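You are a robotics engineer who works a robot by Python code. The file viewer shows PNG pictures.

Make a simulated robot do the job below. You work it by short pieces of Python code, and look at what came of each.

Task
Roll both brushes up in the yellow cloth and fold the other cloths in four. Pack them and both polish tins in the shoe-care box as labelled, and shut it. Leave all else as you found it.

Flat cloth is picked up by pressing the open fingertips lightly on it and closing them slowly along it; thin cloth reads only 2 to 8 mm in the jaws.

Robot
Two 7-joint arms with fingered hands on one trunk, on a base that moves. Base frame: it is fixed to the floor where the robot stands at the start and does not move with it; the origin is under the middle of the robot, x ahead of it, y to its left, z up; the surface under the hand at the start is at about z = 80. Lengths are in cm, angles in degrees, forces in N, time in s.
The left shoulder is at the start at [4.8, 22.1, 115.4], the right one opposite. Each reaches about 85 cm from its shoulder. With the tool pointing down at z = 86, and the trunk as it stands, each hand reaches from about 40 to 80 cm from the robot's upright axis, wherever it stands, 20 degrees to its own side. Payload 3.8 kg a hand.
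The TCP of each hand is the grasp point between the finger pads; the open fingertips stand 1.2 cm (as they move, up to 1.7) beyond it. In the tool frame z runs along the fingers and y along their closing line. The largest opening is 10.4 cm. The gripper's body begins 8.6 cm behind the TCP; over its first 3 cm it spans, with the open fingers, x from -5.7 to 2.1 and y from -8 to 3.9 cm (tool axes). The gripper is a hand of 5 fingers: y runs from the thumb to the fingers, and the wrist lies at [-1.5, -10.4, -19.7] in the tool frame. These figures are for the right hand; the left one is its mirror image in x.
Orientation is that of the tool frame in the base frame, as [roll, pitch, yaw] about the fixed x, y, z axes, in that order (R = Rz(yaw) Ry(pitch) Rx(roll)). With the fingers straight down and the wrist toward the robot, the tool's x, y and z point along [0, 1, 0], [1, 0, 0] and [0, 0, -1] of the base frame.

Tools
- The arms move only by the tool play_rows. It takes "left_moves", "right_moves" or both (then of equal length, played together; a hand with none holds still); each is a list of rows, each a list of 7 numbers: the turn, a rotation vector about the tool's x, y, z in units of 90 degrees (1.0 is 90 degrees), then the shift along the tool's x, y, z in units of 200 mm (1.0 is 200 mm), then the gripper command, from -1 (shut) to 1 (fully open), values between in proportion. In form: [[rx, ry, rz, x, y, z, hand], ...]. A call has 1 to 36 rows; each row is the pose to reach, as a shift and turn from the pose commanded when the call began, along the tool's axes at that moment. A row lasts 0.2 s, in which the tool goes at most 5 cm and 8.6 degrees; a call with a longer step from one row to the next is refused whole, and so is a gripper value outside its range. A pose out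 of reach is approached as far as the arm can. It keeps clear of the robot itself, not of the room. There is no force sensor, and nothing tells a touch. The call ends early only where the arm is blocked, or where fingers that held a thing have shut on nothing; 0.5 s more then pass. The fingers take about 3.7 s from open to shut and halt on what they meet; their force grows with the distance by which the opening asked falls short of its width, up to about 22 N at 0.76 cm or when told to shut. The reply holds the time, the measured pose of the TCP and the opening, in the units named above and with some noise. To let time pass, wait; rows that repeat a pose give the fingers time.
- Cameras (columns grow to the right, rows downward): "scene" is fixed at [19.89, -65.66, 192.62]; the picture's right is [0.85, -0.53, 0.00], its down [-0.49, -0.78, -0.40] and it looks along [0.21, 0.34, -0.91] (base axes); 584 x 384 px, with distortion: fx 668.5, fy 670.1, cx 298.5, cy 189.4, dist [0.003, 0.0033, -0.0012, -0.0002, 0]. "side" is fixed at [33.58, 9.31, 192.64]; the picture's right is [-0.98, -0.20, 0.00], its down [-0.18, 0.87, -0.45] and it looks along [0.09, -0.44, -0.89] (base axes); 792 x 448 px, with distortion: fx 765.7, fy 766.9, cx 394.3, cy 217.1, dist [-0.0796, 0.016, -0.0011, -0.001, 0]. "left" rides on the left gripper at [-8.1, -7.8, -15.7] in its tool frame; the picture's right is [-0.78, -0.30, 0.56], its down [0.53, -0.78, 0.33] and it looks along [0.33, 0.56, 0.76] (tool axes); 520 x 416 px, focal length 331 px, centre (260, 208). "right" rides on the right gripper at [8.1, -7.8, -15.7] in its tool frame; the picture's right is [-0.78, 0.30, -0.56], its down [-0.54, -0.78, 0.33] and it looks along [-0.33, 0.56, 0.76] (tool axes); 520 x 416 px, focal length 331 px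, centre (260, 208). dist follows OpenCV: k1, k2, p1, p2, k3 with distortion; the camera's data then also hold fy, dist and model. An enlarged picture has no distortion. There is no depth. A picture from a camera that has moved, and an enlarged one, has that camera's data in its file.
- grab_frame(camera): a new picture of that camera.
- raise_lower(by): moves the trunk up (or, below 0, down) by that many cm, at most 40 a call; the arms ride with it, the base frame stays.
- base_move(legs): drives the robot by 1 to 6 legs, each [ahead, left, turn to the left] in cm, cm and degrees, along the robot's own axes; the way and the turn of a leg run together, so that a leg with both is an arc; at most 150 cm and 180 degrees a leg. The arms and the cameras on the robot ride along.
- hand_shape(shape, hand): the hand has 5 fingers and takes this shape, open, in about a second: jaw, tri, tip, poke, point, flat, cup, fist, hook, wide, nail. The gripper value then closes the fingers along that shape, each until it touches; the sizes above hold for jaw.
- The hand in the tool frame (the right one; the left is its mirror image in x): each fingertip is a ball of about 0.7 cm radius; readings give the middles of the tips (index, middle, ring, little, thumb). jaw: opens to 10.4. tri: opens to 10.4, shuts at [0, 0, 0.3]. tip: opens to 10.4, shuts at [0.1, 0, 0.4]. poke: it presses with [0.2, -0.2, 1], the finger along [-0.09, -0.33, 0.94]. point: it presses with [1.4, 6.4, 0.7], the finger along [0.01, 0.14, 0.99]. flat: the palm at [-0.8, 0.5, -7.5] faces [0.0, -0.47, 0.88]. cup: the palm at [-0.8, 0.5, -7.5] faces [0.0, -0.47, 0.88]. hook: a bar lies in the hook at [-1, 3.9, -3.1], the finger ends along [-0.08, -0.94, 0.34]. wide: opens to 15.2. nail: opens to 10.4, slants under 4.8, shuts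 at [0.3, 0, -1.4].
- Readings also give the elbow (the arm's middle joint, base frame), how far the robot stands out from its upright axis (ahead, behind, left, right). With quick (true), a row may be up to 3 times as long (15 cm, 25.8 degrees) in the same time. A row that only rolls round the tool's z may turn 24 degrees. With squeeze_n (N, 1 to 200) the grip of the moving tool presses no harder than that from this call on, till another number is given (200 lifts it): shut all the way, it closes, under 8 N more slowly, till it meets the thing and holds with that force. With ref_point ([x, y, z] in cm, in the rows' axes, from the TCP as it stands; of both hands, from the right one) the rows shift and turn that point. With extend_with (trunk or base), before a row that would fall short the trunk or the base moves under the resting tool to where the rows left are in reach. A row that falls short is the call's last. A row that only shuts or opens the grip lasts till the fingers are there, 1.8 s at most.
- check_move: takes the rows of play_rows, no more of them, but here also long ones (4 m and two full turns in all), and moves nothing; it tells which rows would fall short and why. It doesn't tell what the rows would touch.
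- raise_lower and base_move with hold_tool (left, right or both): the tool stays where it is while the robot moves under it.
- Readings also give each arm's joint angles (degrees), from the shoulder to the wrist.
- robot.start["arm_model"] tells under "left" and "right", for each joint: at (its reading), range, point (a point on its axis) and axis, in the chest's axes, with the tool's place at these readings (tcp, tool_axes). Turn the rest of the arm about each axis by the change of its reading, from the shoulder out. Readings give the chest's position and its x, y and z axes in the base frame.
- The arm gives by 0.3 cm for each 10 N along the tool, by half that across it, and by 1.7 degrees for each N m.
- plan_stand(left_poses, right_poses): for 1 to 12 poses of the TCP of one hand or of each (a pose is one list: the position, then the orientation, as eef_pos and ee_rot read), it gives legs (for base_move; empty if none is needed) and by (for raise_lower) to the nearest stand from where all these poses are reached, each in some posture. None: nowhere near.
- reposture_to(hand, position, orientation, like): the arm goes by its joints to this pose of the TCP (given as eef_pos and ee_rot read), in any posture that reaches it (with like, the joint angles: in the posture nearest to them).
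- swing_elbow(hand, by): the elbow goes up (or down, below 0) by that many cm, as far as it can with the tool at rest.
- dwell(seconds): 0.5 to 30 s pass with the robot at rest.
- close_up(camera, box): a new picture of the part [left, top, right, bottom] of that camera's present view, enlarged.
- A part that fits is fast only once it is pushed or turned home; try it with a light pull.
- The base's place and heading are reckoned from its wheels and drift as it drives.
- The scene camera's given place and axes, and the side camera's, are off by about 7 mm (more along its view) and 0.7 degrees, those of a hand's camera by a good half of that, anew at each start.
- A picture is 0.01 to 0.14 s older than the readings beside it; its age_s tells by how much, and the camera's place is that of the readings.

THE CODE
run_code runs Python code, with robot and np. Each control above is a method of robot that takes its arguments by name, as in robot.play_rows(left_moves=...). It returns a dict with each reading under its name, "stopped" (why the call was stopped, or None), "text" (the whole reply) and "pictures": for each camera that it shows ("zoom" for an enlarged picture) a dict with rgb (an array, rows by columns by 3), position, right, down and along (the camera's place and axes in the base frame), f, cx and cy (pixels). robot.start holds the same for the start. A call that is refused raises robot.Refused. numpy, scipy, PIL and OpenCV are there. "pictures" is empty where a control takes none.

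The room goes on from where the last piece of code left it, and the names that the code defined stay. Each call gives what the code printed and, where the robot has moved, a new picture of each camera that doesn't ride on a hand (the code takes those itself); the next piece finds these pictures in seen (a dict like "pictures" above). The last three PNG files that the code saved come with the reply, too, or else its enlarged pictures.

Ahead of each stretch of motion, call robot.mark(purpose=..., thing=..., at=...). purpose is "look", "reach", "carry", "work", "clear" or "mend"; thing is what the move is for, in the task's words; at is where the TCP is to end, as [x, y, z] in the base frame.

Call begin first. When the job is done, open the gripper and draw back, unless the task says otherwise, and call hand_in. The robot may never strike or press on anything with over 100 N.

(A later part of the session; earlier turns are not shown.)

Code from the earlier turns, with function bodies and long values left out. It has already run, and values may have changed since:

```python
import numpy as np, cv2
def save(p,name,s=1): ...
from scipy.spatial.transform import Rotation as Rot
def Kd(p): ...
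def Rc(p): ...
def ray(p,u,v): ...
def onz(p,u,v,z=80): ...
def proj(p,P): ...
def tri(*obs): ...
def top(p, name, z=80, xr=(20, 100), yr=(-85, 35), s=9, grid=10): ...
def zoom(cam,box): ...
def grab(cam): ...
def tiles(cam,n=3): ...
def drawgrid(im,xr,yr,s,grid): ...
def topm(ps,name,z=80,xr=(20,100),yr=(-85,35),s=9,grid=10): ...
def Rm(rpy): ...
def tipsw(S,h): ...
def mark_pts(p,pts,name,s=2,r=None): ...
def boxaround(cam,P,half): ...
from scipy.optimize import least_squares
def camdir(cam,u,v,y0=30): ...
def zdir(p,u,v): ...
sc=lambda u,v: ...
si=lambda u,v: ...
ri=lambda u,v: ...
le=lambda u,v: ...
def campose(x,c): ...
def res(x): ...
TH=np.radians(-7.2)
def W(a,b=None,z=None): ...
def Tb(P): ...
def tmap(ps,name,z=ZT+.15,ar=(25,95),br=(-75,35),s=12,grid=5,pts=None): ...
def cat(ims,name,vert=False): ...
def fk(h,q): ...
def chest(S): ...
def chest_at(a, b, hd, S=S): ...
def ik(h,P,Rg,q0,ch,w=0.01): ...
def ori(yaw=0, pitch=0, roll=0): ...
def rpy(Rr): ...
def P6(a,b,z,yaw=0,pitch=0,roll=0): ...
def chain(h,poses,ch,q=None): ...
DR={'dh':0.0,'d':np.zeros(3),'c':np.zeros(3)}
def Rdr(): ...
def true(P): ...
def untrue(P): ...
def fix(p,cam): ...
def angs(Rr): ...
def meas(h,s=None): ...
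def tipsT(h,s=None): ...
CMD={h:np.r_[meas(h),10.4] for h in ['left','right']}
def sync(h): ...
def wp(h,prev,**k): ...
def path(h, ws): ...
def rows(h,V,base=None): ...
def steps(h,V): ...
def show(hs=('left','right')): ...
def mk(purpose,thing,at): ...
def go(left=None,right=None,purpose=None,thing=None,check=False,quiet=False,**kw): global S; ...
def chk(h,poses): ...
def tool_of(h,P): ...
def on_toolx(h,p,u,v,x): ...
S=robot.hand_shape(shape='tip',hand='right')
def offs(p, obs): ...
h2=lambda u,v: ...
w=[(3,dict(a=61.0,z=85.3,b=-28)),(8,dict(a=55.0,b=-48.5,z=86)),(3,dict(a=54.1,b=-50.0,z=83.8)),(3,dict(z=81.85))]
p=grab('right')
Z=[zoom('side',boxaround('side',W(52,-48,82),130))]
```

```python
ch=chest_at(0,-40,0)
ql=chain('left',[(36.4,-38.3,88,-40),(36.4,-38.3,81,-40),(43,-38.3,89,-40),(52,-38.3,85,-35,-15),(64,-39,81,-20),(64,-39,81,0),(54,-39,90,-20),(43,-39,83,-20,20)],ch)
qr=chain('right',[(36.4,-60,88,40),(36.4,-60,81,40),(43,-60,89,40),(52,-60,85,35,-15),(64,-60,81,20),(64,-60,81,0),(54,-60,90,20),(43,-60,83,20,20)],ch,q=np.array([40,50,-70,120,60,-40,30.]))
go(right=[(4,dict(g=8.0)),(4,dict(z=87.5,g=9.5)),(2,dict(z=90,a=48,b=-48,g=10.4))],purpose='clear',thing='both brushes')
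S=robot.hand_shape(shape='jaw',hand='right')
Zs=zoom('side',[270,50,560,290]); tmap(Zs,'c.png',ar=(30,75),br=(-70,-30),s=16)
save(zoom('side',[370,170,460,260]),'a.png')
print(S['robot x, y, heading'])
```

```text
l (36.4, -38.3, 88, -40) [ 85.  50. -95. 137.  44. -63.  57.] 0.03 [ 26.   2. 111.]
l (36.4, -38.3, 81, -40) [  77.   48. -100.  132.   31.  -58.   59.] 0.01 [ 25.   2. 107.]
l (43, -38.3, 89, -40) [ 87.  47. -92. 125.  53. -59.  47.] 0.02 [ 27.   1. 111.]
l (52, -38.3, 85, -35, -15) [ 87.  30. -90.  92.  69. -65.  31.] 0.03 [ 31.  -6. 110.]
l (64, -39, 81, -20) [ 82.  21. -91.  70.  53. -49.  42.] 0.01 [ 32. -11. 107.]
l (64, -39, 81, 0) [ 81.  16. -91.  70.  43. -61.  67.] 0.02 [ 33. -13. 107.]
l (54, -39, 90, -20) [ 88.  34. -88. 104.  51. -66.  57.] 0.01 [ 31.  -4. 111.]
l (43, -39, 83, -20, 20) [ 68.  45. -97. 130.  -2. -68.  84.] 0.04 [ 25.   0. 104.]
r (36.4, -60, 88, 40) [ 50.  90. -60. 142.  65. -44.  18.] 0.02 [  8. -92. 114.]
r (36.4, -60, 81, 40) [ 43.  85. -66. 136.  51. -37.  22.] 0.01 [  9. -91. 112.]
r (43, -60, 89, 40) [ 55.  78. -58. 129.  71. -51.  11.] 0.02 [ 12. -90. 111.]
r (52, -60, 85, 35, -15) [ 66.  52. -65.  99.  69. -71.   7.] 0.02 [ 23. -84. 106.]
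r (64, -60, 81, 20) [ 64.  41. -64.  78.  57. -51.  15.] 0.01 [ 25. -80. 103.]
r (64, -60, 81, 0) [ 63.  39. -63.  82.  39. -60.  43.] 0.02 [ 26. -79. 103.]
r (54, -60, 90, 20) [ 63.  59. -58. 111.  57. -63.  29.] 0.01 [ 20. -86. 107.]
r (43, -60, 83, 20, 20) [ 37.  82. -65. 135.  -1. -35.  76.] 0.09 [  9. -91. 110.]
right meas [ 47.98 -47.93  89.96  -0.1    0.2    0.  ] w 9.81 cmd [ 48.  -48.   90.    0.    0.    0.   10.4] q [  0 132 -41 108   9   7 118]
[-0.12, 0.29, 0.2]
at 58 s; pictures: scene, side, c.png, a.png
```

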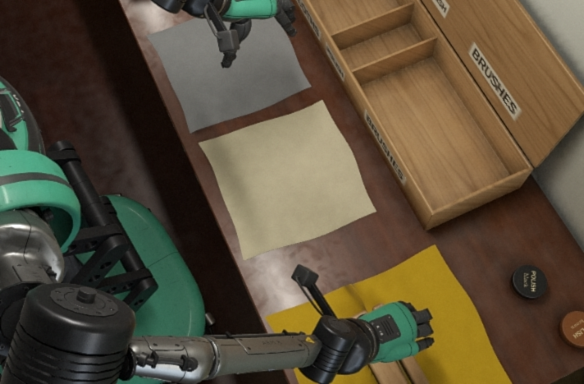

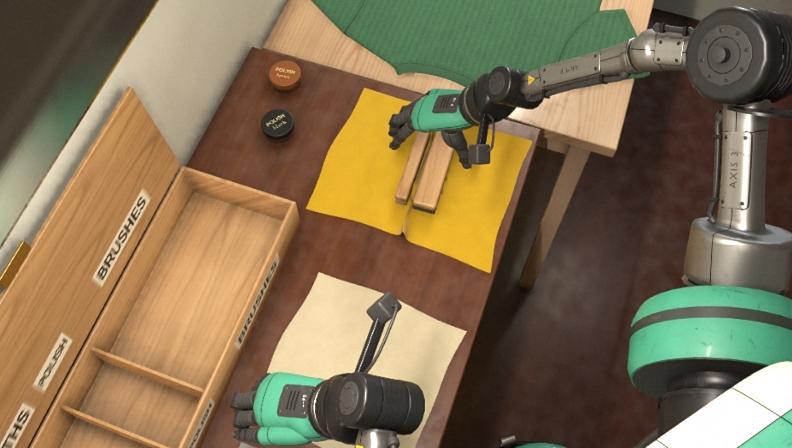

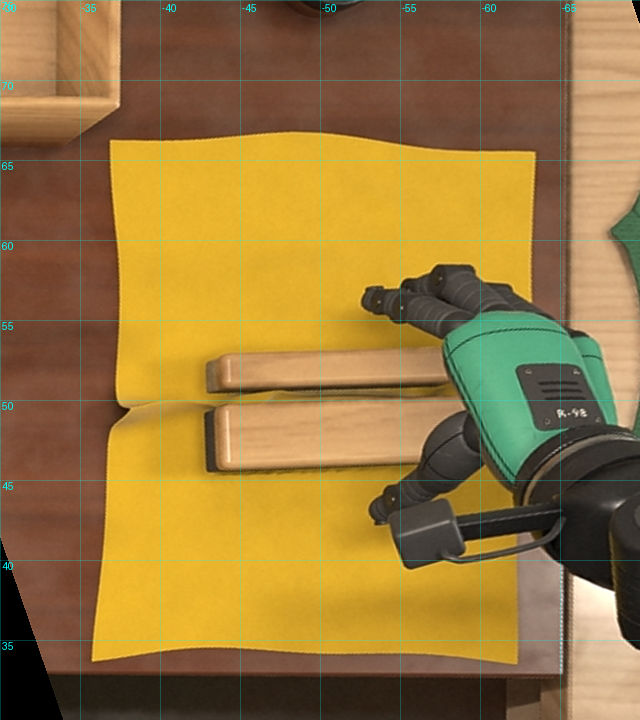

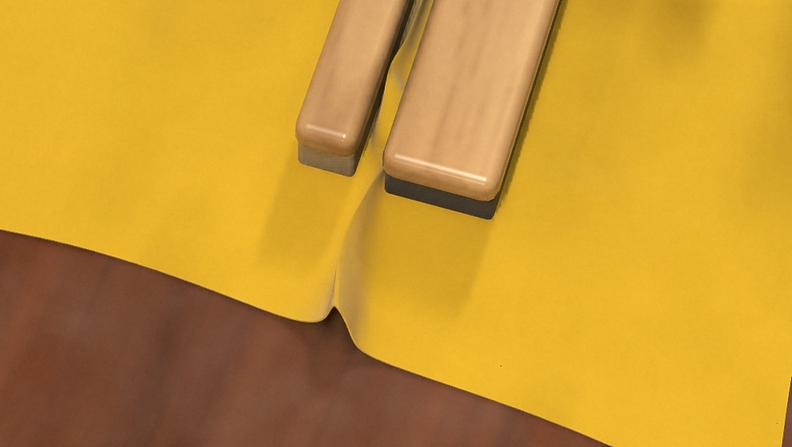

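```python
CMD['right'][6]=10.4
w=[(8,dict(a=53.0,b=-49.8,z=85.5,pitch=-26,g=5.8)),(4,dict(a=53.2,z=82.4,pitch=-28,g=5.4))]
go(right=w,check=True)
go(right=w,purpose='mend',thing='yellow cloth',squeeze_n=10)
print(S['right_fingertips'],tipsT('right').round(2))
p=grab('right'); mark_pts(p,W(tipsT('right')),'b.png',r=.7)
Z=[zoom('side',boxaround('side',W(54,-48,82),70))]
cat([mark_pts(z,W(tipsT('right')),None,s=1,r=.7) for z in Z],'a.png')
```

```text
12 {'right': (np.float64(1.06), np.float64(4.24))} every row is in reach
right fingertips at the last pose, as now bent (base frame): [[51.6, -56.1, 79.4], [51.3, -57.8, 79.5], [51.4, -59.5, 79.6], [51.5, -61.0, 81.5], [41.3, -55.4, 85.1]]
right meas [ 53.2  -49.82  82.42  -0.1  -27.7   -0.  ] w 5.28 cmd [ 53.2 -49.8  82.4   0.  -28.    0.    5.4] q [-51 140 -14  65  -1  41 146]
[[0.6, 3.36, 0.41], [-1.07, 3.39, 0.49], [-2.69, 3.51, -0.01], [-4.31, 3.6, -1.21], [0.01, -3.39, 0.35]] [[ 55.99 -49.23  80.5 ]
 [ 55.98 -50.9   80.41]
 [ 56.31 -52.52  80.8 ]
 [ 56.95 -54.14  81.82]
 [ 50.04 -49.81  83.69]]
at 63 s; pictures: scene, side, b.png, a.png
```

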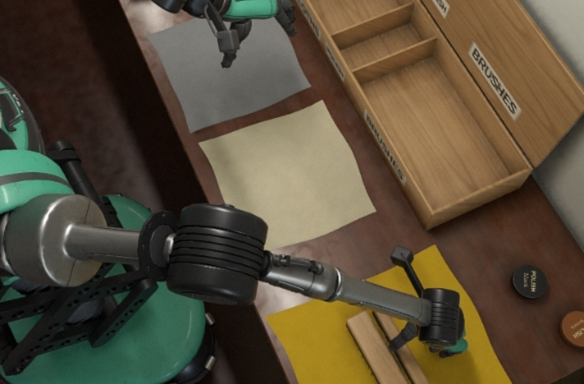

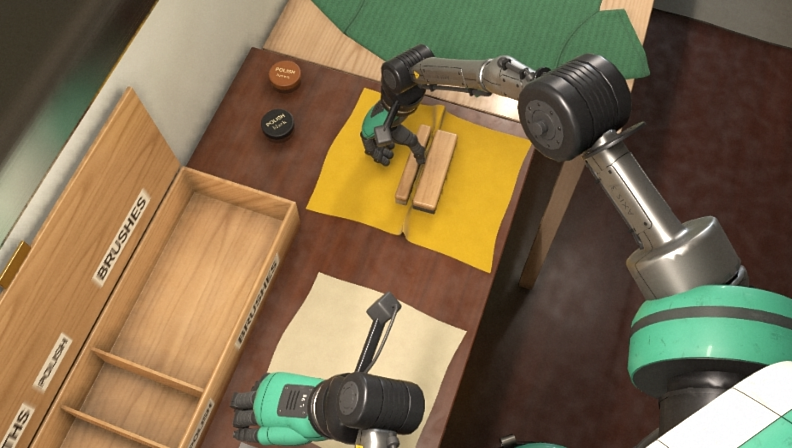

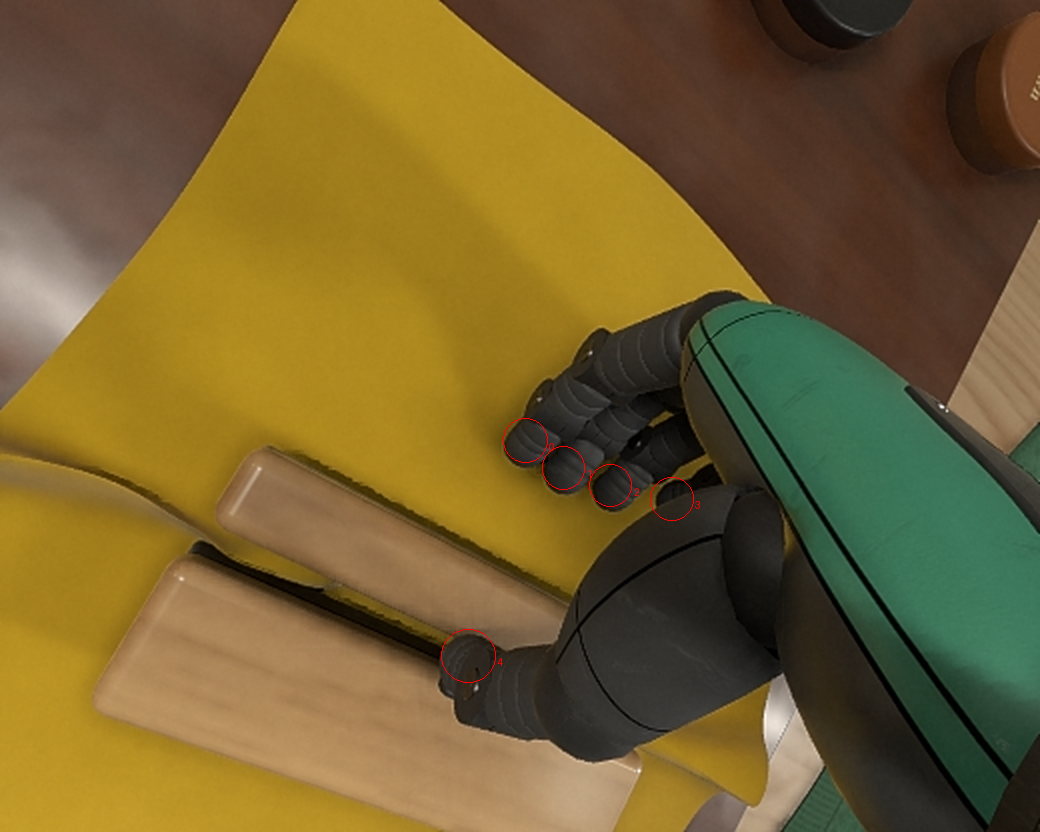

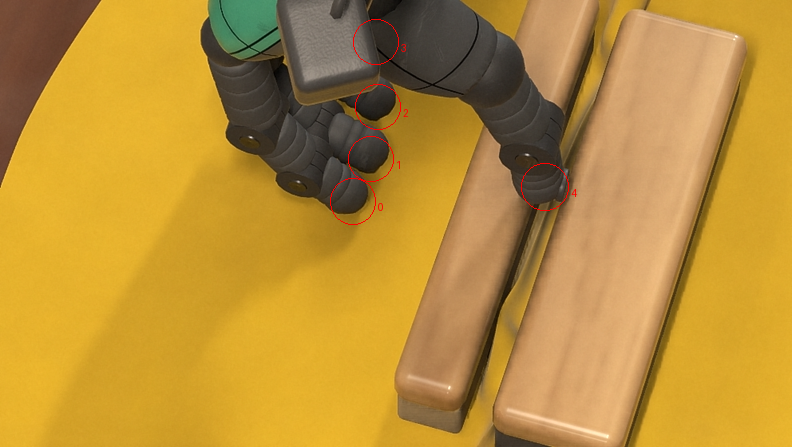

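```python
go(right=[(2,dict(z=81.95,a=53.3)),(5,dict(a=55.8))],purpose='mend',thing='yellow cloth')
print(S['right_fingertips'],tipsT('right').round(2))
p=grab('right'); mark_pts(p,W(tipsT('right')),'b.png',r=.7)
Z=[zoom('side',boxaround('side',W(54,-48,82),90))]
cat([mark_pts(z,W(tipsT('right')),None,s=1,r=.7) for z in Z],'a.png')
cat([tmap([Z[0]],None,z=82.4,ar=(40,60),br=(-60,-38),s=25),tmap(p,None,z=82.1,ar=(40,60),br=(-60,-38),s=25)],'c.png')
```

```text
right meas [ 55.72 -49.78  82.28   0.05 -27.8    0.11] w 5.31 cmd [ 55.8  -49.8   81.95   0.   -28.     0.     5.4 ] q [-59 141 -10  55   0  46 147]
[[0.59, 3.24, 0.35], [-1.07, 3.39, 0.49], [-2.69, 3.51, -0.01], [-4.31, 3.6, -1.21], [-0.02, -3.59, 0.29]] [[ 58.42 -49.19  80.46]
 [ 58.49 -50.85  80.26]
 [ 58.83 -52.47  80.65]
 [ 59.47 -54.09  81.66]
 [ 52.41 -49.8   83.7 ]]
at 64 s; pictures: scene, side, b.png, a.png, c.png
```

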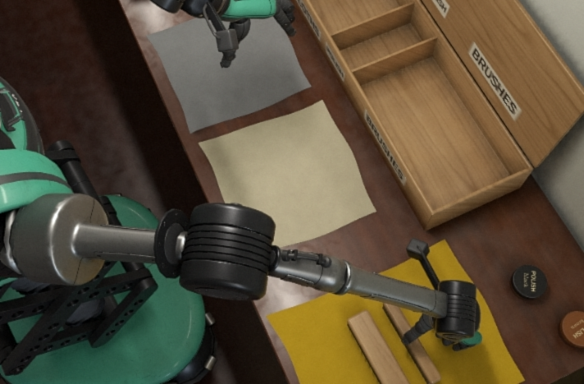

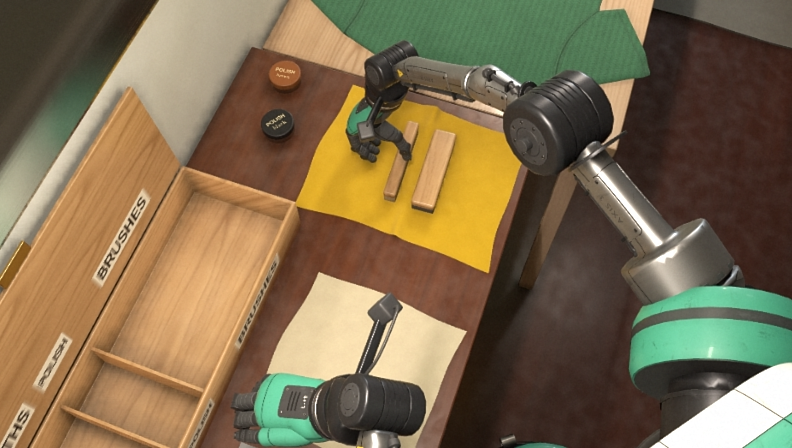

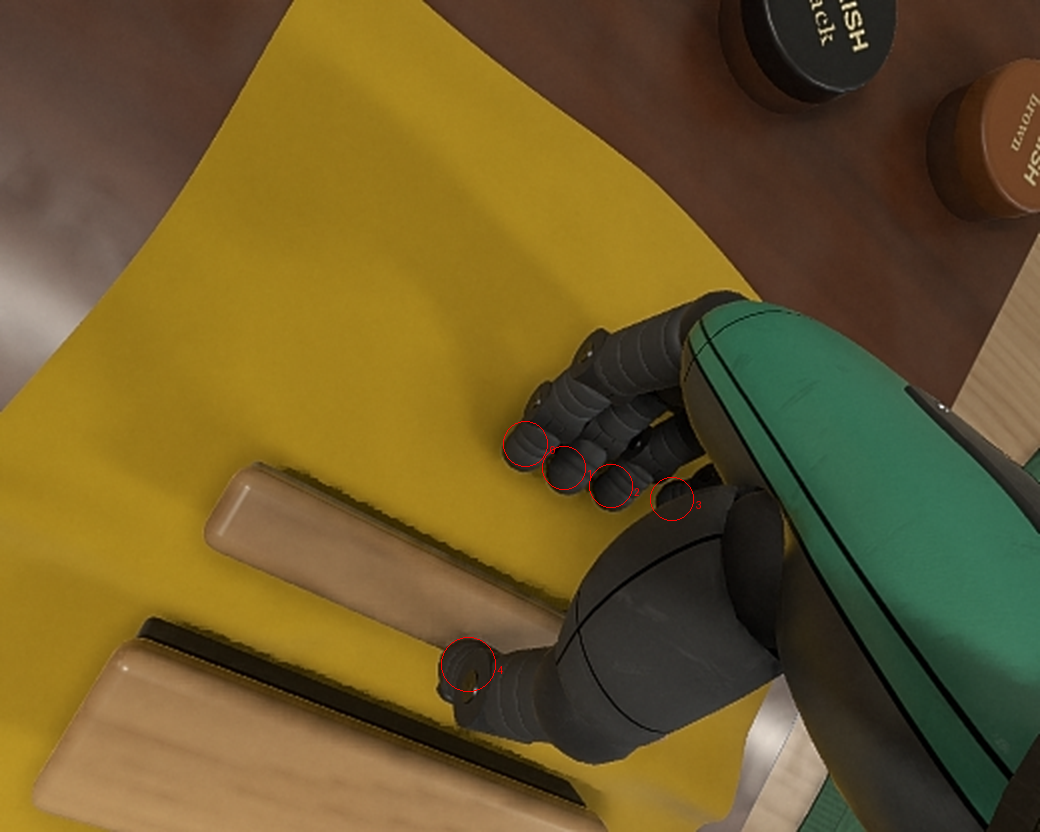

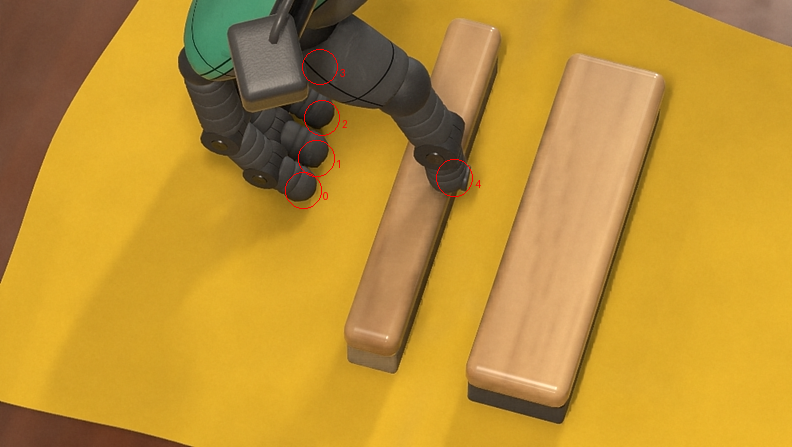

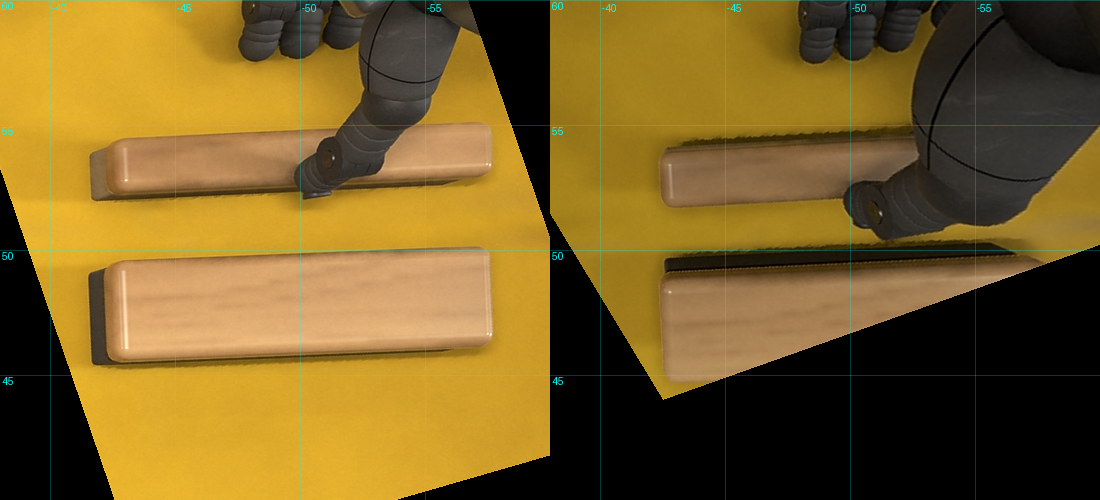

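```python
w=[(2,dict(z=83.6,a=55.5,g=4.6)),(4,dict(a=53.9,b=-49.9,z=83.6,pitch=-12,yaw=2.7,g=3.1)),(3,dict(a=53.65,z=81.5,pitch=-6)),(4,dict(g=1.0,a=53.45))]
print(steps('right',path('right',w)))
go(right=w,purpose='reach',thing='thin brush',squeeze_n=8)
print(S['right_fingertips'],tipsT('right').round(2))
p=grab('right'); mark_pts(p,W(tipsT('right')),'b.png',r=.7)
Z=[zoom('side',boxaround('side',W(52,-48,82),90))]
cat([tmap([Z[0]],None,z=82.4,ar=(40,60),br=(-60,-38),s=25),tmap(p,None,z=82.1,ar=(40,60),br=(-60,-38),s=25)],'c.png')
```

```text
(np.float64(1.01), np.float64(5.42))
right meas [ 53.44 -49.9   81.49   2.87  -6.2   -0.3 ] w 1.98 cmd [ 53.45 -49.9   81.5    2.7   -6.     0.     1.  ] q [-33 123 -15  84  -7  14 132]
[[0.59, 1.74, 0.42], [-1.05, 1.58, 0.32], [-2.73, 1.54, -0.06], [-4.31, 1.4, -1.23], [0.1, -1.43, 0.3]] [[ 55.09 -49.22  80.88]
 [ 55.02 -50.87  81.01]
 [ 55.11 -52.55  81.4 ]
 [ 55.18 -54.12  82.58]
 [ 51.98 -49.87  81.35]]
at 69 s; pictures: scene, side, b.png, c.png
```

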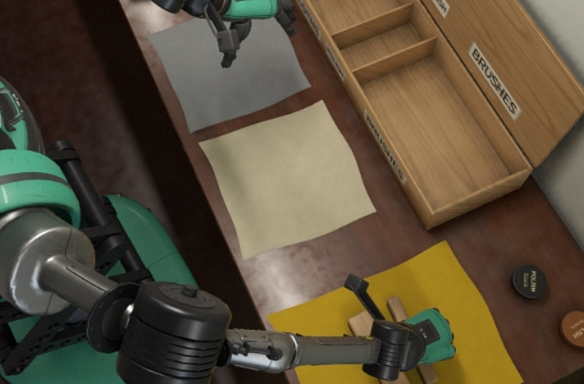

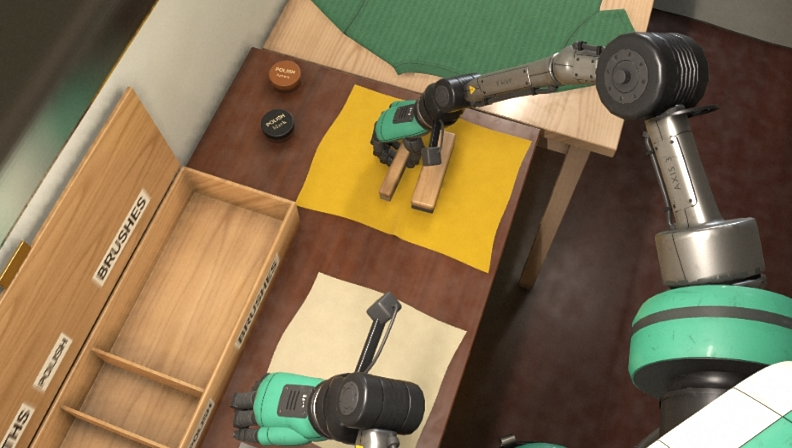

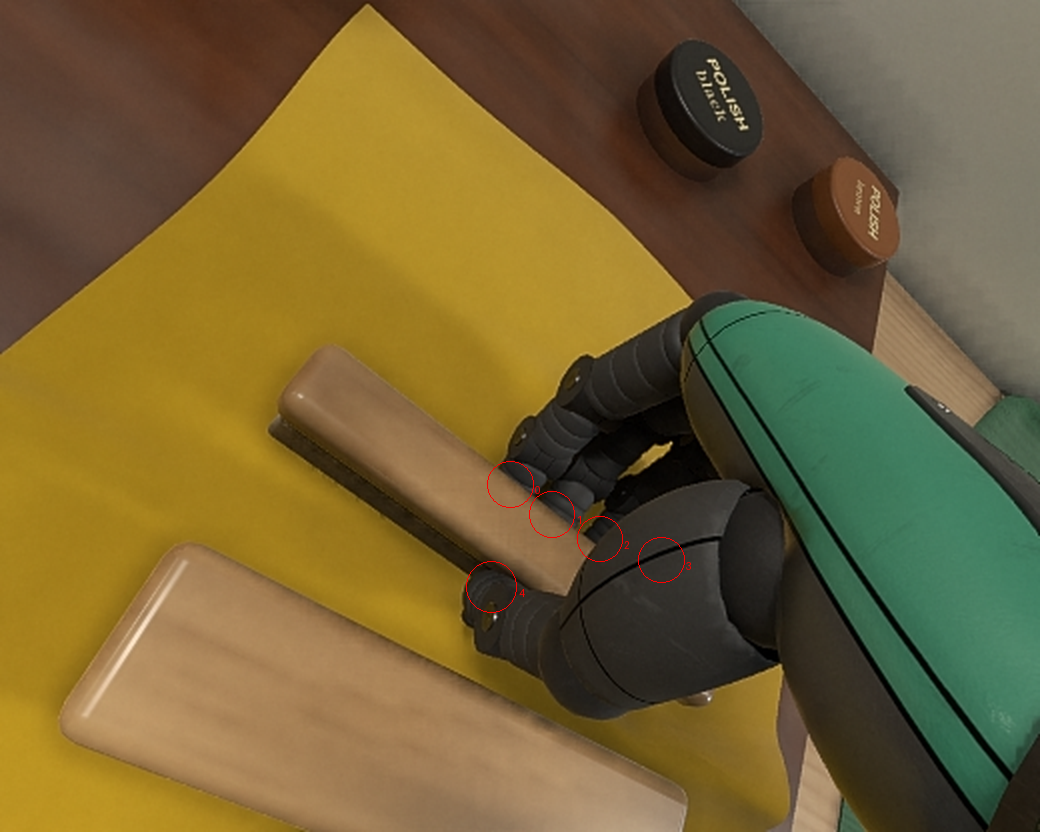

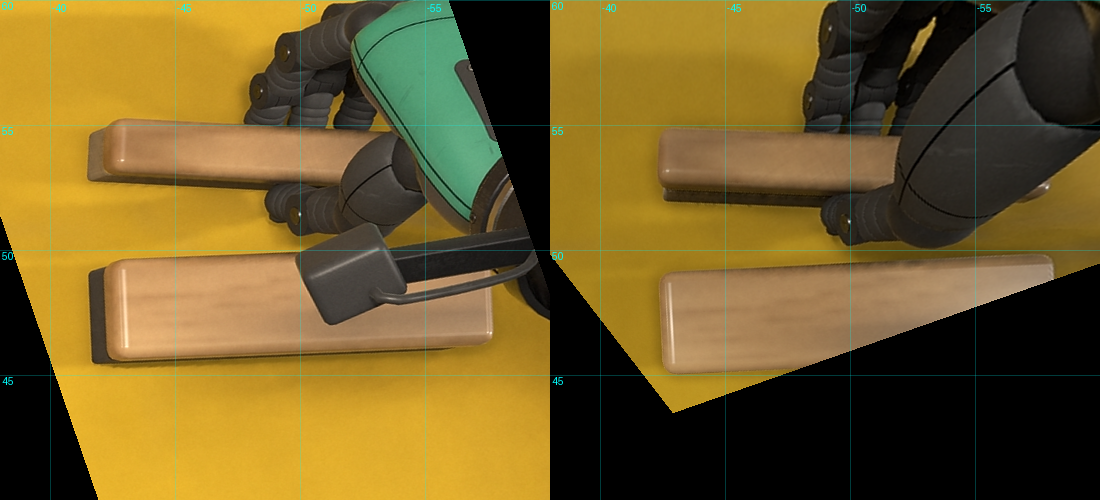

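```python
w=[(3,dict(z=84.7,a=53.0)),(4,dict(a=47.9,z=84.8,yaw=7.5,b=-50.0)),(2,dict(a=47.6,z=83.95))]
go(right=w,purpose='carry',thing='thin brush')
p=grab('right'); mark_pts(p,W(tipsT('right')),'b.png',r=.7)
Z=[zoom('side',boxaround('side',W(50,-48,82),90))]; save(Z[0],'a.png')
cat([tmap([Z[0]],None,z=82.4,ar=(40,60),br=(-60,-38),s=25),tmap([Z[0]],None,z=84.8,ar=(40,60),br=(-60,-38),s=25)],'c.png')
```

```text
right meas [ 47.76 -49.99  84.19   7.4   -5.6    0.  ] w 1.98 cmd [ 47.6  -50.    83.95   7.5   -6.     0.     1.  ] q [-10 122 -34  96  -9  15 124]
at 71 s; pictures: scene, side, b.png, a.png, c.png
```

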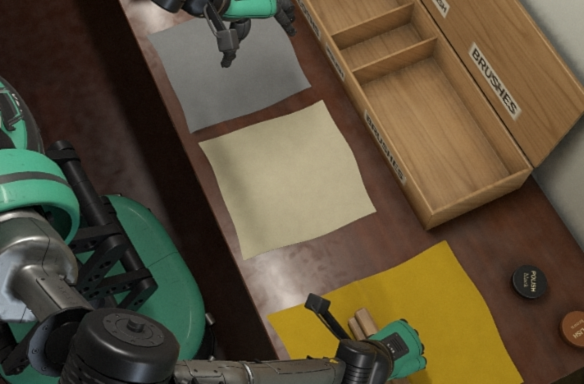

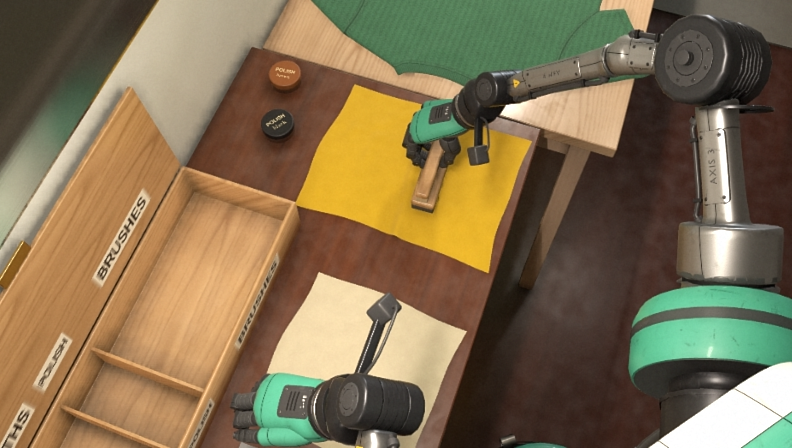

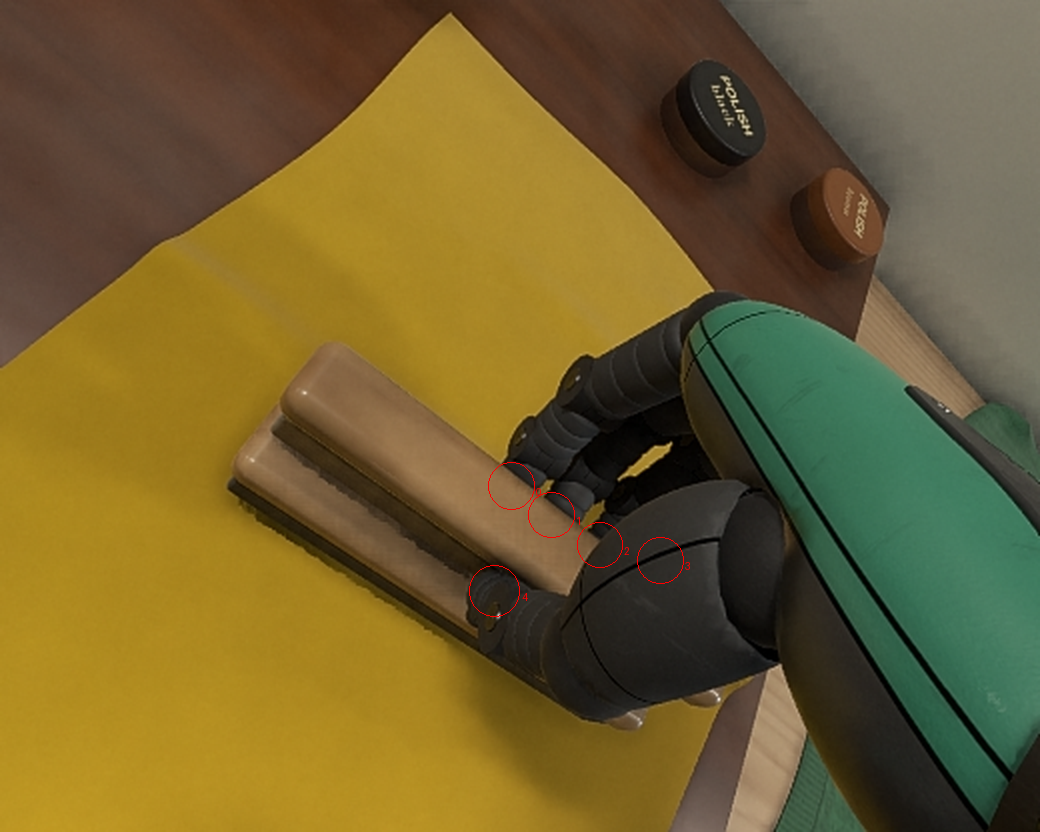

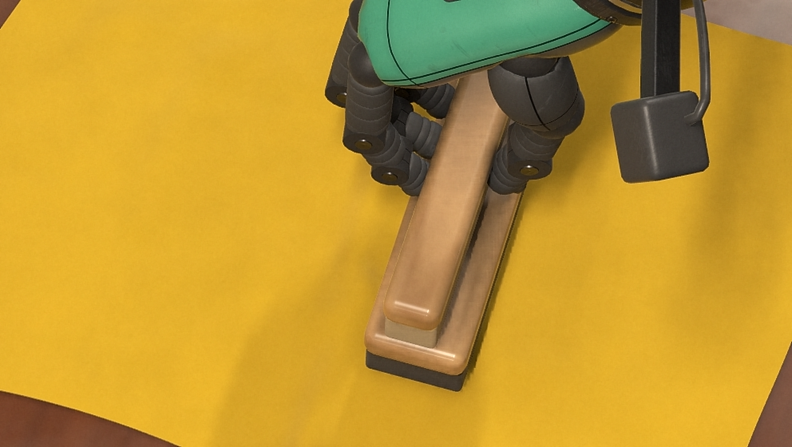

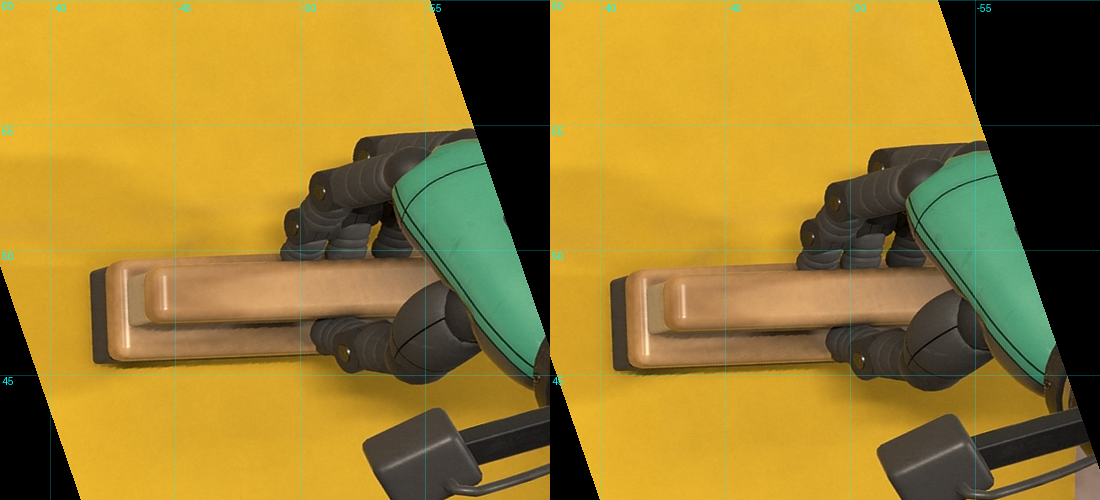

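```python
go(right=[(1,dict(z=84.17,a=47.74)),(3,dict(g=3.2)),(4,dict(z=89.5,g=4.2))],purpose='clear',thing='thin brush')
def base_T(s=None):
    s=s or S; x,y,h=s['robot x, y, heading']; P=Tb(true([x,y,0])); return P[0],P[1],h+DR['dh']-np.degrees(TH)
def rel_to_now(v,newbase):
    a0,b0,h0=base_T(); a1,b1,h1=newbase
    r=Rot.from_euler('z',h0-h1,degrees=True).as_matrix()[:2,:2]
    xy=r@(np.array(v[:2])-[a1,b1])+[a0,b0]
    return dict(a=xy[0],b=xy[1],z=v[2],yaw=v[3]+h0-h1)
NB=(0,-40,0)
kr=rel_to_now((37,-60,89,40),NB); kl=rel_to_now((37,-38.3,89,-40),NB); print(base_T(),kr,kl)
wr=[(14,dict(**kr,pitch=0,roll=0,g=4.2))]; wl=[(14,dict(**kl,pitch=0,roll=0,g=4.2))]
go(left=wl,right=wr,check=True)
Zs=zoom('side',[270,50,560,290]); tmap(Zs,'c.png',ar=(30,75),br=(-70,-30),s=16)
```

```text
right meas [ 47.76 -49.98  89.57   7.41  -5.8    0.1 ] w 4.14 cmd [ 47.74 -50.    89.5    7.5   -6.     0.     4.2 ] q [ -4 129 -38  98  -6  20 126]
(np.float64(-0.15540040189138557), np.float64(0.27267327535348207), np.float64(7.4)) {'a': np.float64(39.11234453783422), 'b': np.float64(-14.795312898938503), 'z': 89, 'yaw': np.float64(47.4)} {'a': np.float64(36.31748009210111), 'b': np.float64(6.723951324774563), 'z': 89, 'yaw': np.float64(-32.6)}
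14 {'left': (np.float64(1.91), np.float64(3.53)), 'right': (np.float64(3.22), np.float64(3.59))} every row is in reach
left fingertips at the last pose, as now bent (base frame): [[40.9, -2.0, 88.7], [42.1, -0.8, 88.6], [43.3, 0.4, 89.0], [44.0, 1.8, 90.9], [32.3, 5.9, 88.8]]
right fingertips at the last pose, as now bent (base frame): [[38.6, -17.4, 88.6], [39.8, -18.6, 88.6], [40.9, -19.9, 89.0], [42.0, -20.9, 90.2], [34.7, -21.5, 88.7]]
at 74 s; pictures: scene, side, c.png
```

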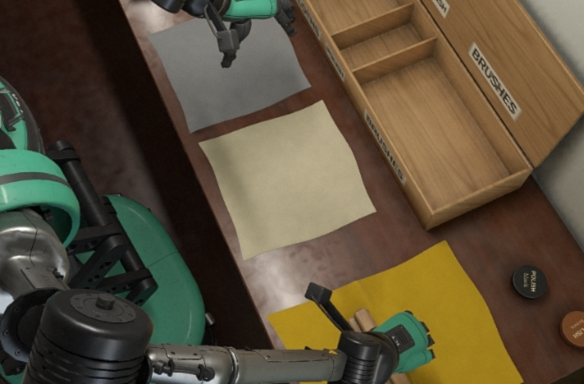

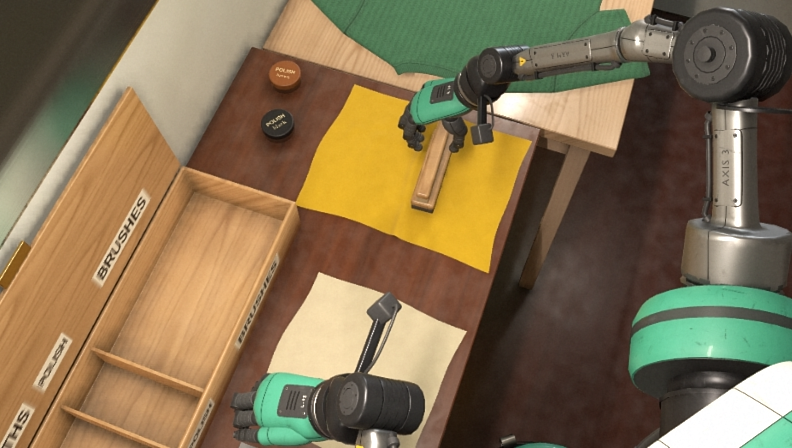

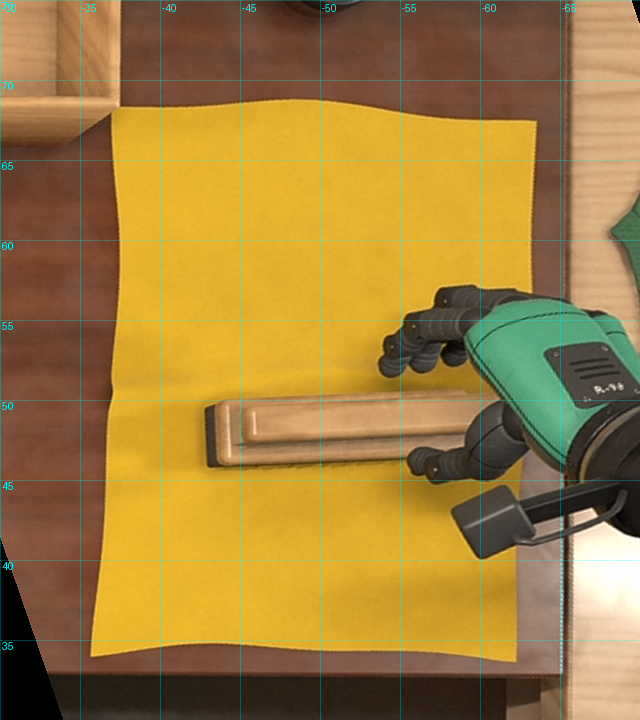

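```python
def simjoint(h,q1,n=10):
    q0=np.array(S[h+'_joint angles']); c,Rch=chest(S)
    for u in np.linspace(0,1,n+1):
        p,Rr,pts=fk(h,q0+u*(q1-q0)); P=Rch@p+c; Rw=Rch@Rr
        tips=Tb(P+np.array(S[h+'_fingertips'])@Rw.T)
        print(round(u,1),Tb(true(P)).round(1),angs(Rw).round(0),'lowest tip',tips[:,2].min().round(1),'elbow',Tb(Rch@pts[3]+c).round(0))
for like in ([50,90,-60,142,65,-44,18],[65,65,-75,135,50,-55,35]):
    q1,e,el=ik('right',W(kr['a'],kr['b'],91),ori(kr['yaw']),np.array(like,float),chest(S)); print(q1.round(0),e,el)
    simjoint('right',q1)
```

```text
[ 53.  90. -57. 142.  72. -47.  16.] 0.005727937416642177 [ 14.0077496  -49.95585008 115.01675131]
0.0 [ 47.7 -50.   89.5] [ 7. -6.  0.] lowest tip 88.8 elbow [ 16. -44. 132.]
0.1 [ 49.1 -47.7  89.3] [8. 2. 1.] lowest tip 88.9 elbow [ 14. -46. 131.]
0.2 [ 50.2 -45.3  89.2] [8. 7. 1.] lowest tip 88.5 elbow [ 13. -47. 129.]
0.3 [ 50.9 -42.8  89. ] [ 8. 11.  1.] lowest tip 88.1 elbow [ 12. -48. 127.]
0.4 [ 51.2 -39.8  88.8] [ 8. 13.  1.] lowest tip 87.9 elbow [ 11. -49. 126.]
0.5 [ 50.9 -36.4  88.6] [ 9. 13.  1.] lowest tip 87.6 elbow [ 11. -49. 124.]
0.6 [ 50.  -32.4  88.5] [12. 12.  1.] lowest tip 87.6 elbow [ 11. -50. 122.]
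0.7 [ 48.5 -28.   88.6] [17.  9.  0.] lowest tip 87.8 elbow [ 11. -50. 120.]
0.8 [ 46.1 -23.3  89.1] [25.  6.  0.] lowest tip 88.4 elbow [ 12. -50. 118.]
0.9 [ 43.  -18.8  89.9] [35.  3.  0.] lowest tip 89.4 elbow [ 13. -50. 116.]
1.0 [ 39.1 -14.8  91. ] [47.  0. -0.] lowest tip 90.6 elbow [ 14. -50. 115.]
[ 68.  90. -72. 142.  72. -47.  16.] 0.027078756996428303 [ 14.0272751  -49.95067596 114.96390118]
0.0 [ 47.7 -50.   89.5] [ 7. -6.  0.] lowest tip 88.8 elbow [ 16. -44. 132.]
0.1 [ 48.8 -48.3  89.5] [7. 2. 1.] lowest tip 89.1 elbow [ 14. -46. 131.]
0.2 [ 49.7 -46.4  89.5] [6. 8. 1.] lowest tip 88.7 elbow [ 12. -47. 129.]
0.3 [ 50.3 -44.2  89.3] [ 5. 12.  1.] lowest tip 88.3 elbow [ 11. -48. 127.]
0.4 [ 50.6 -41.3  88.9] [ 5. 14.  2.] lowest tip 87.9 elbow [ 10. -49. 125.]
0.5 [ 50.4 -37.7  88.6] [ 6. 14.  2.] lowest tip 87.6 elbow [  9. -50. 123.]
0.6 [ 49.7 -33.5  88.4] [ 9. 12.  2.] lowest tip 87.5 elbow [ 10. -50. 121.]
0.7 [ 48.3 -28.7  88.5] [15. 10.  2.] lowest tip 87.7 elbow [ 10. -50. 119.]
0.8 [ 46.1 -23.7  89. ] [23.  6.  1.] lowest tip 88.3 elbow [ 11. -50. 117.]
0.9 [ 43.  -18.9  89.9] [34.  3.  1.] lowest tip 89.4 elbow [ 12. -50. 116.]
1.0 [ 39.1 -14.8  91. ] [47. -0. -0.] lowest tip 90.6 elbow [ 14. -50. 115.]
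at 74 s; pictures: none, as the robot has not moved
```

```python
NB=(-1,-39,0)
kr=rel_to_now((37,-60,90,40),NB); kl=rel_to_now((37,-38.3,90,-40),NB)
mk('reach','yellow cloth',[kr['a'],kr['b'],kr['z']])
def repost(h,k,like=None,pitch=0,roll=0):
    global S
    Rr=Rdr().T@ori(k['yaw'],pitch,roll)
    S=robot.reposture_to(hand=h,position=[float(x) for x in untrue(W(k['a'],k['b'],k['z']))],orientation=[float(x) for x in rpy(Rr)],**({'like':[float(x) for x in like]} if like is not None else {}))
    CMD[h][:6]=[k['a'],k['b'],k['z'],k['yaw'],pitch,roll]; print(S['stopped']); show([h])
repost('right',kr,like=[55,88,-60,140,70,-47,16])
mk('reach','yellow cloth',[kl['a'],kl['b'],kl['z']])
go(left=[(12,dict(**kl,pitch=0,roll=0,g=4.2))])
def drive(nb,legs=None,**kw):
    global S
    a0,b0,h0=base_T()
    rel={h:CMD[h].copy() for h in CMD}
    d=Rot.from_euler('z',-h0,degrees=True).as_matrix()[:2,:2]@(np.array(nb[:2])-[a0,b0])
    t=nb[2]-h0
    if legs is None:
        # a leg with a turn is an arc: take the chord back by half the turn
        hh=np.radians(t)/2; k=1 if abs(hh)<1e-4 else hh/np.sin(hh)
        d=k*Rot.from_euler('z',-hh).as_matrix()[:2,:2]@d
        legs=[[float(d[0]),float(d[1]),float(t)]]
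    print('legs',legs)
    S=robot.base_move(legs=legs,**kw); print(S['stopped'],S['robot x, y, heading'],np.round(base_T(),2),S['chest position'],S['clock'])
    for h in CMD: sync(h)
    show()
mk('reach','yellow cloth',[37,-60,90])
drive(NB)
pl=grab('left'); pr=grab('right'); save(pl,'a.png',2); save(pr,'b.png',2)
```

```text
None
right meas [ 40.19 -15.64  90.01  47.5    0.1   -0.1 ] w 4.14 cmd [ 40.23 -15.66  90.    47.4    0.     0.     4.2 ] q [ 46  90 -50 139  73 -46  13]
left meas [ 37.38   5.9   89.97 -32.4    0.1    0.2 ] w 4.32 cmd [ 37.44   5.86  90.   -32.6    0.     0.     4.2 ] q [ 83  47 -88 135  48 -67  53]
legs [[-3.3795438007599667, -39.16352443242805, -7.4]]
None [-6.0, -38.86, -8.0] [ -1.08 -39.31  -0.8 ] [-5.21, -39.14, 115.83] 82.2
left meas [ 36.69 -38.91  90.01 -40.9    0.2   -0.1 ] w 4.2 cmd [ 36.69 -38.91  90.01 -40.9    0.2   -0.1    4.2 ] q [ 83  48 -88 135  48 -66  53]
right meas [ 36.49 -60.64  90.    39.3    0.1   -0.1 ] w 4.14 cmd [ 36.49 -60.64  90.    39.3    0.1   -0.1    4.2 ] q [ 45  90 -50 139  73 -46  13]
at 82 s; pictures: scene, side, a.png, b.png
```

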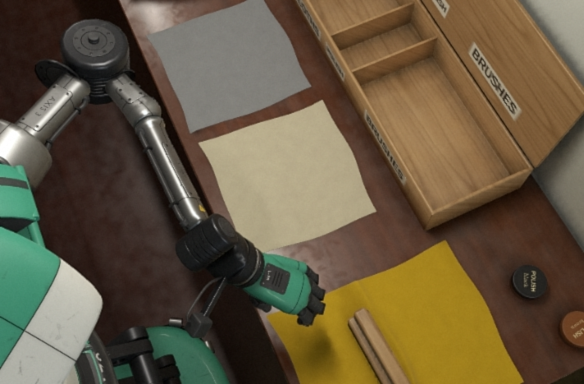

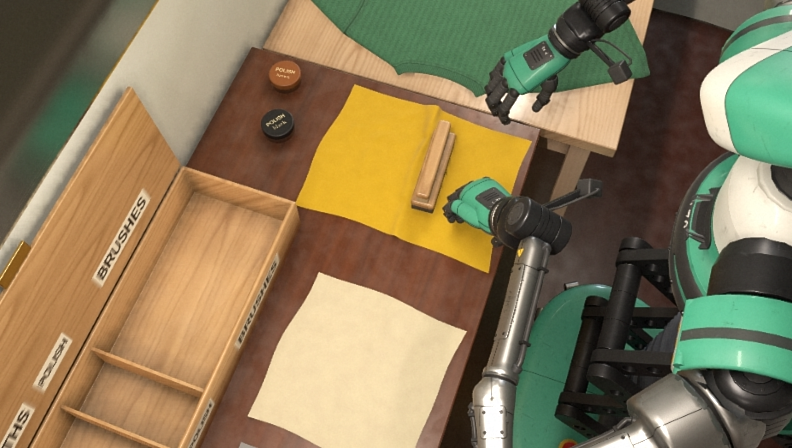

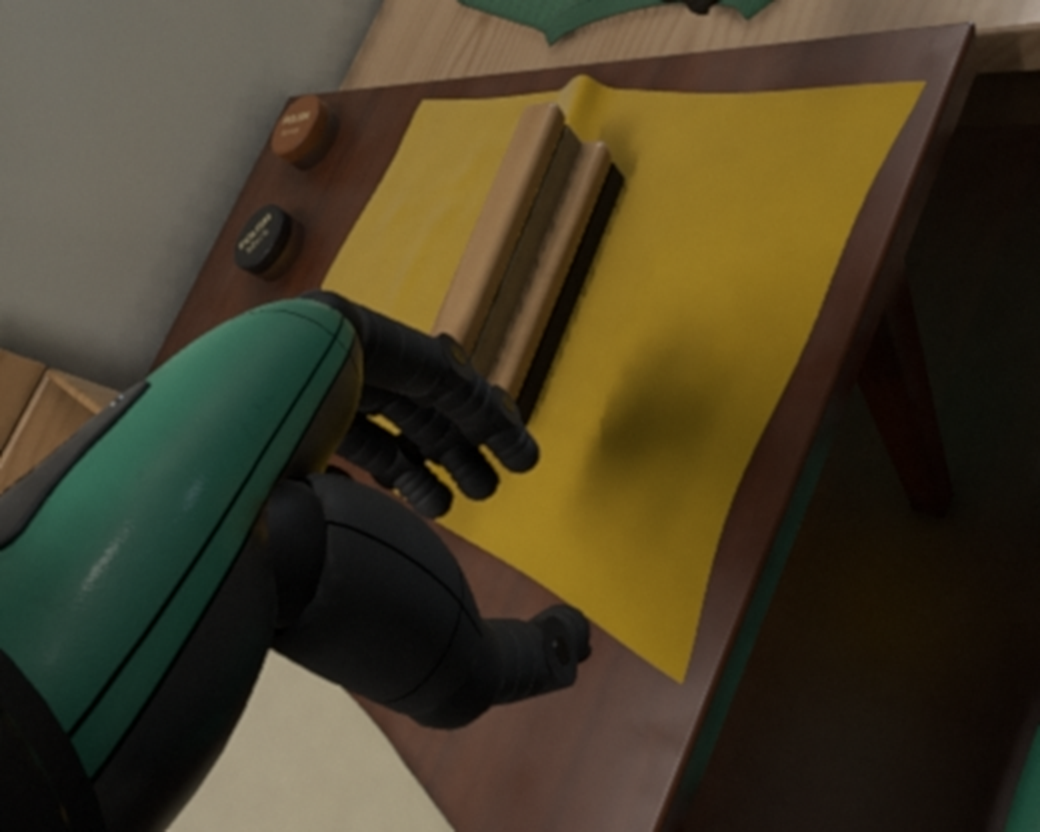

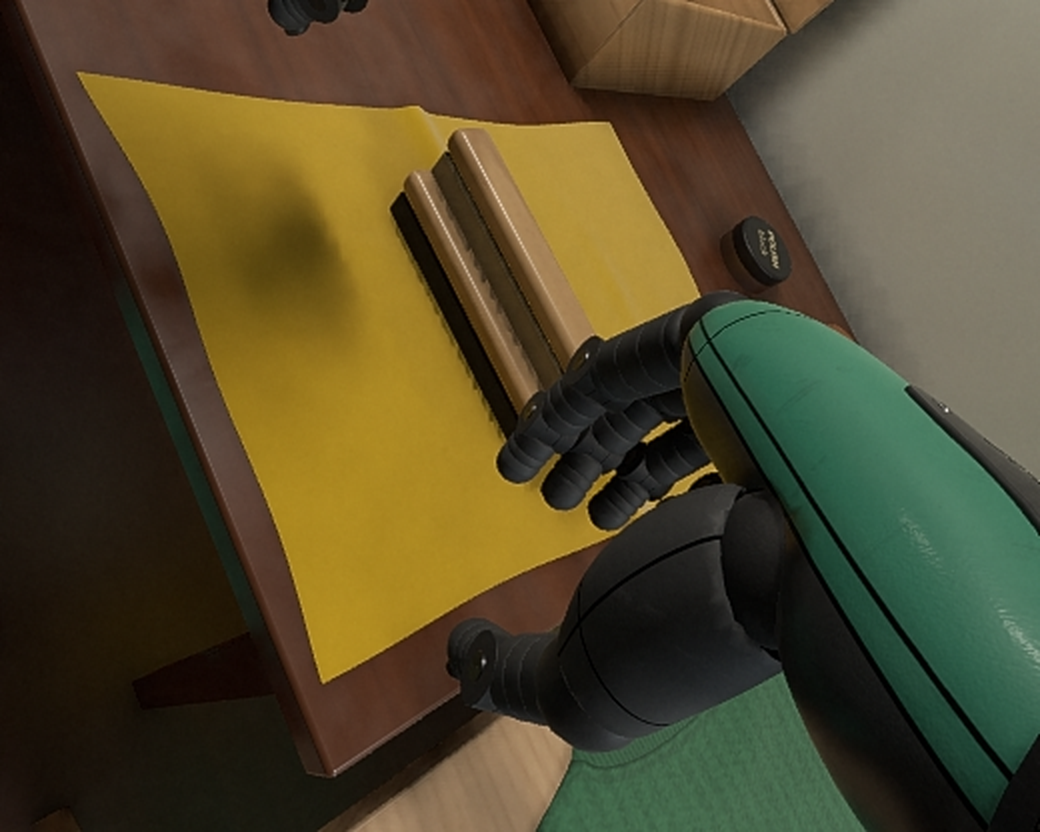

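```python
NL=(34.0,-35.7,79.95);NR=(33.65,-62.3,79.95);FL=(68.3,-37.0,79.95);FR=(67.45,-63.55,79.95)
obsL=[(h2(683,684),NL),(h2(925,82),NR),(h2(421,100),FR),(h2(972,26),(33.0,-65.35,79.8)),(h2(288,97),(88.9,-65.4,79.8))]
obsR=[(h2(77,72),NL),(h2(323,684),NR),(h2(611,122),FL),(h2(331,775),(33.0,-65.35,79.8)),(h2(574,87),(66,-34.08,79.8)),(h2(714,100),(85.9,-34.08,79.8))]
print(offs(pl,obsL),offs(pr,obsR))
def pnp(p,obs,wr=1.0):
    o=np.array(p['position']); rs=[ray(p,*uv)[1] for uv,P in obs]; Ps=[W(P) for uv,P in obs]
    def f(x):
        Rr=Rot.from_rotvec(np.radians(x[3:])).as_matrix()
        return np.r_[np.concatenate([np.cross(P-o-x[:3],Rr@r)/0.1 for r,P in zip(rs,Ps)]),x[3:]/np.array([.5,.5,1.5])*wr]
    s=least_squares(f,np.zeros(6)); x=s.x; h=p['cam']; m=W(meas(h)[:3])
    dt=o+x[:3]+Rot.from_rotvec(np.radians(x[3:])).as_matrix()@(m-o)-m
    return 'cam',Tb(x[:3]).round(2),'rot',Tb(x[3:]).round(2),'tcp',Tb(dt).round(2),'rms',np.sqrt(np.mean(s.fun[:-3]**2)).round(2)*.1
print(pnp(pl,obsL)); print(pnp(pr,obsR))
Z=[zoom('side',boxaround('side',W(37,-60,92),70)),zoom('scene',boxaround('scene',W(37,-39,92),55))]
cat([mark_pts(Z[0],W(tipsT('right')),None,s=1,r=.7),mark_pts(Z[1],W(tipsT('left')),None,s=1,r=.7)],'a.png')
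cat([tmap(pl,None,ar=(30,75),br=(-70,-30),s=16),tmap(pr,None,ar=(30,75),br=(-70,-30),s=16)],'b.png')
```

```text
(array([-0.38,  0.39, -0.14]), [0.1, 0.22, 0.21, 0.45, 0.42]) (array([0.45, 0.53, 0.65]), [0.1, 0.25, 0.05, 0.13, 0.07, 0.29])
('cam', array([-0.31,  0.2 ,  0.26]), 'rot', array([0.01, 0.59, 0.46]), 'tcp', array([-0.49,  0.29,  0.14]), 'rms', np.float64(0.065))
('cam', array([0.22, 0.73, 0.38]), 'rot', array([-0.15, -0.45, -0.22]), 'tcp', array([0.34, 0.65, 0.47]), 'rms', np.float64(0.05500000000000001))
at 82 s; pictures: a.png, b.png
```

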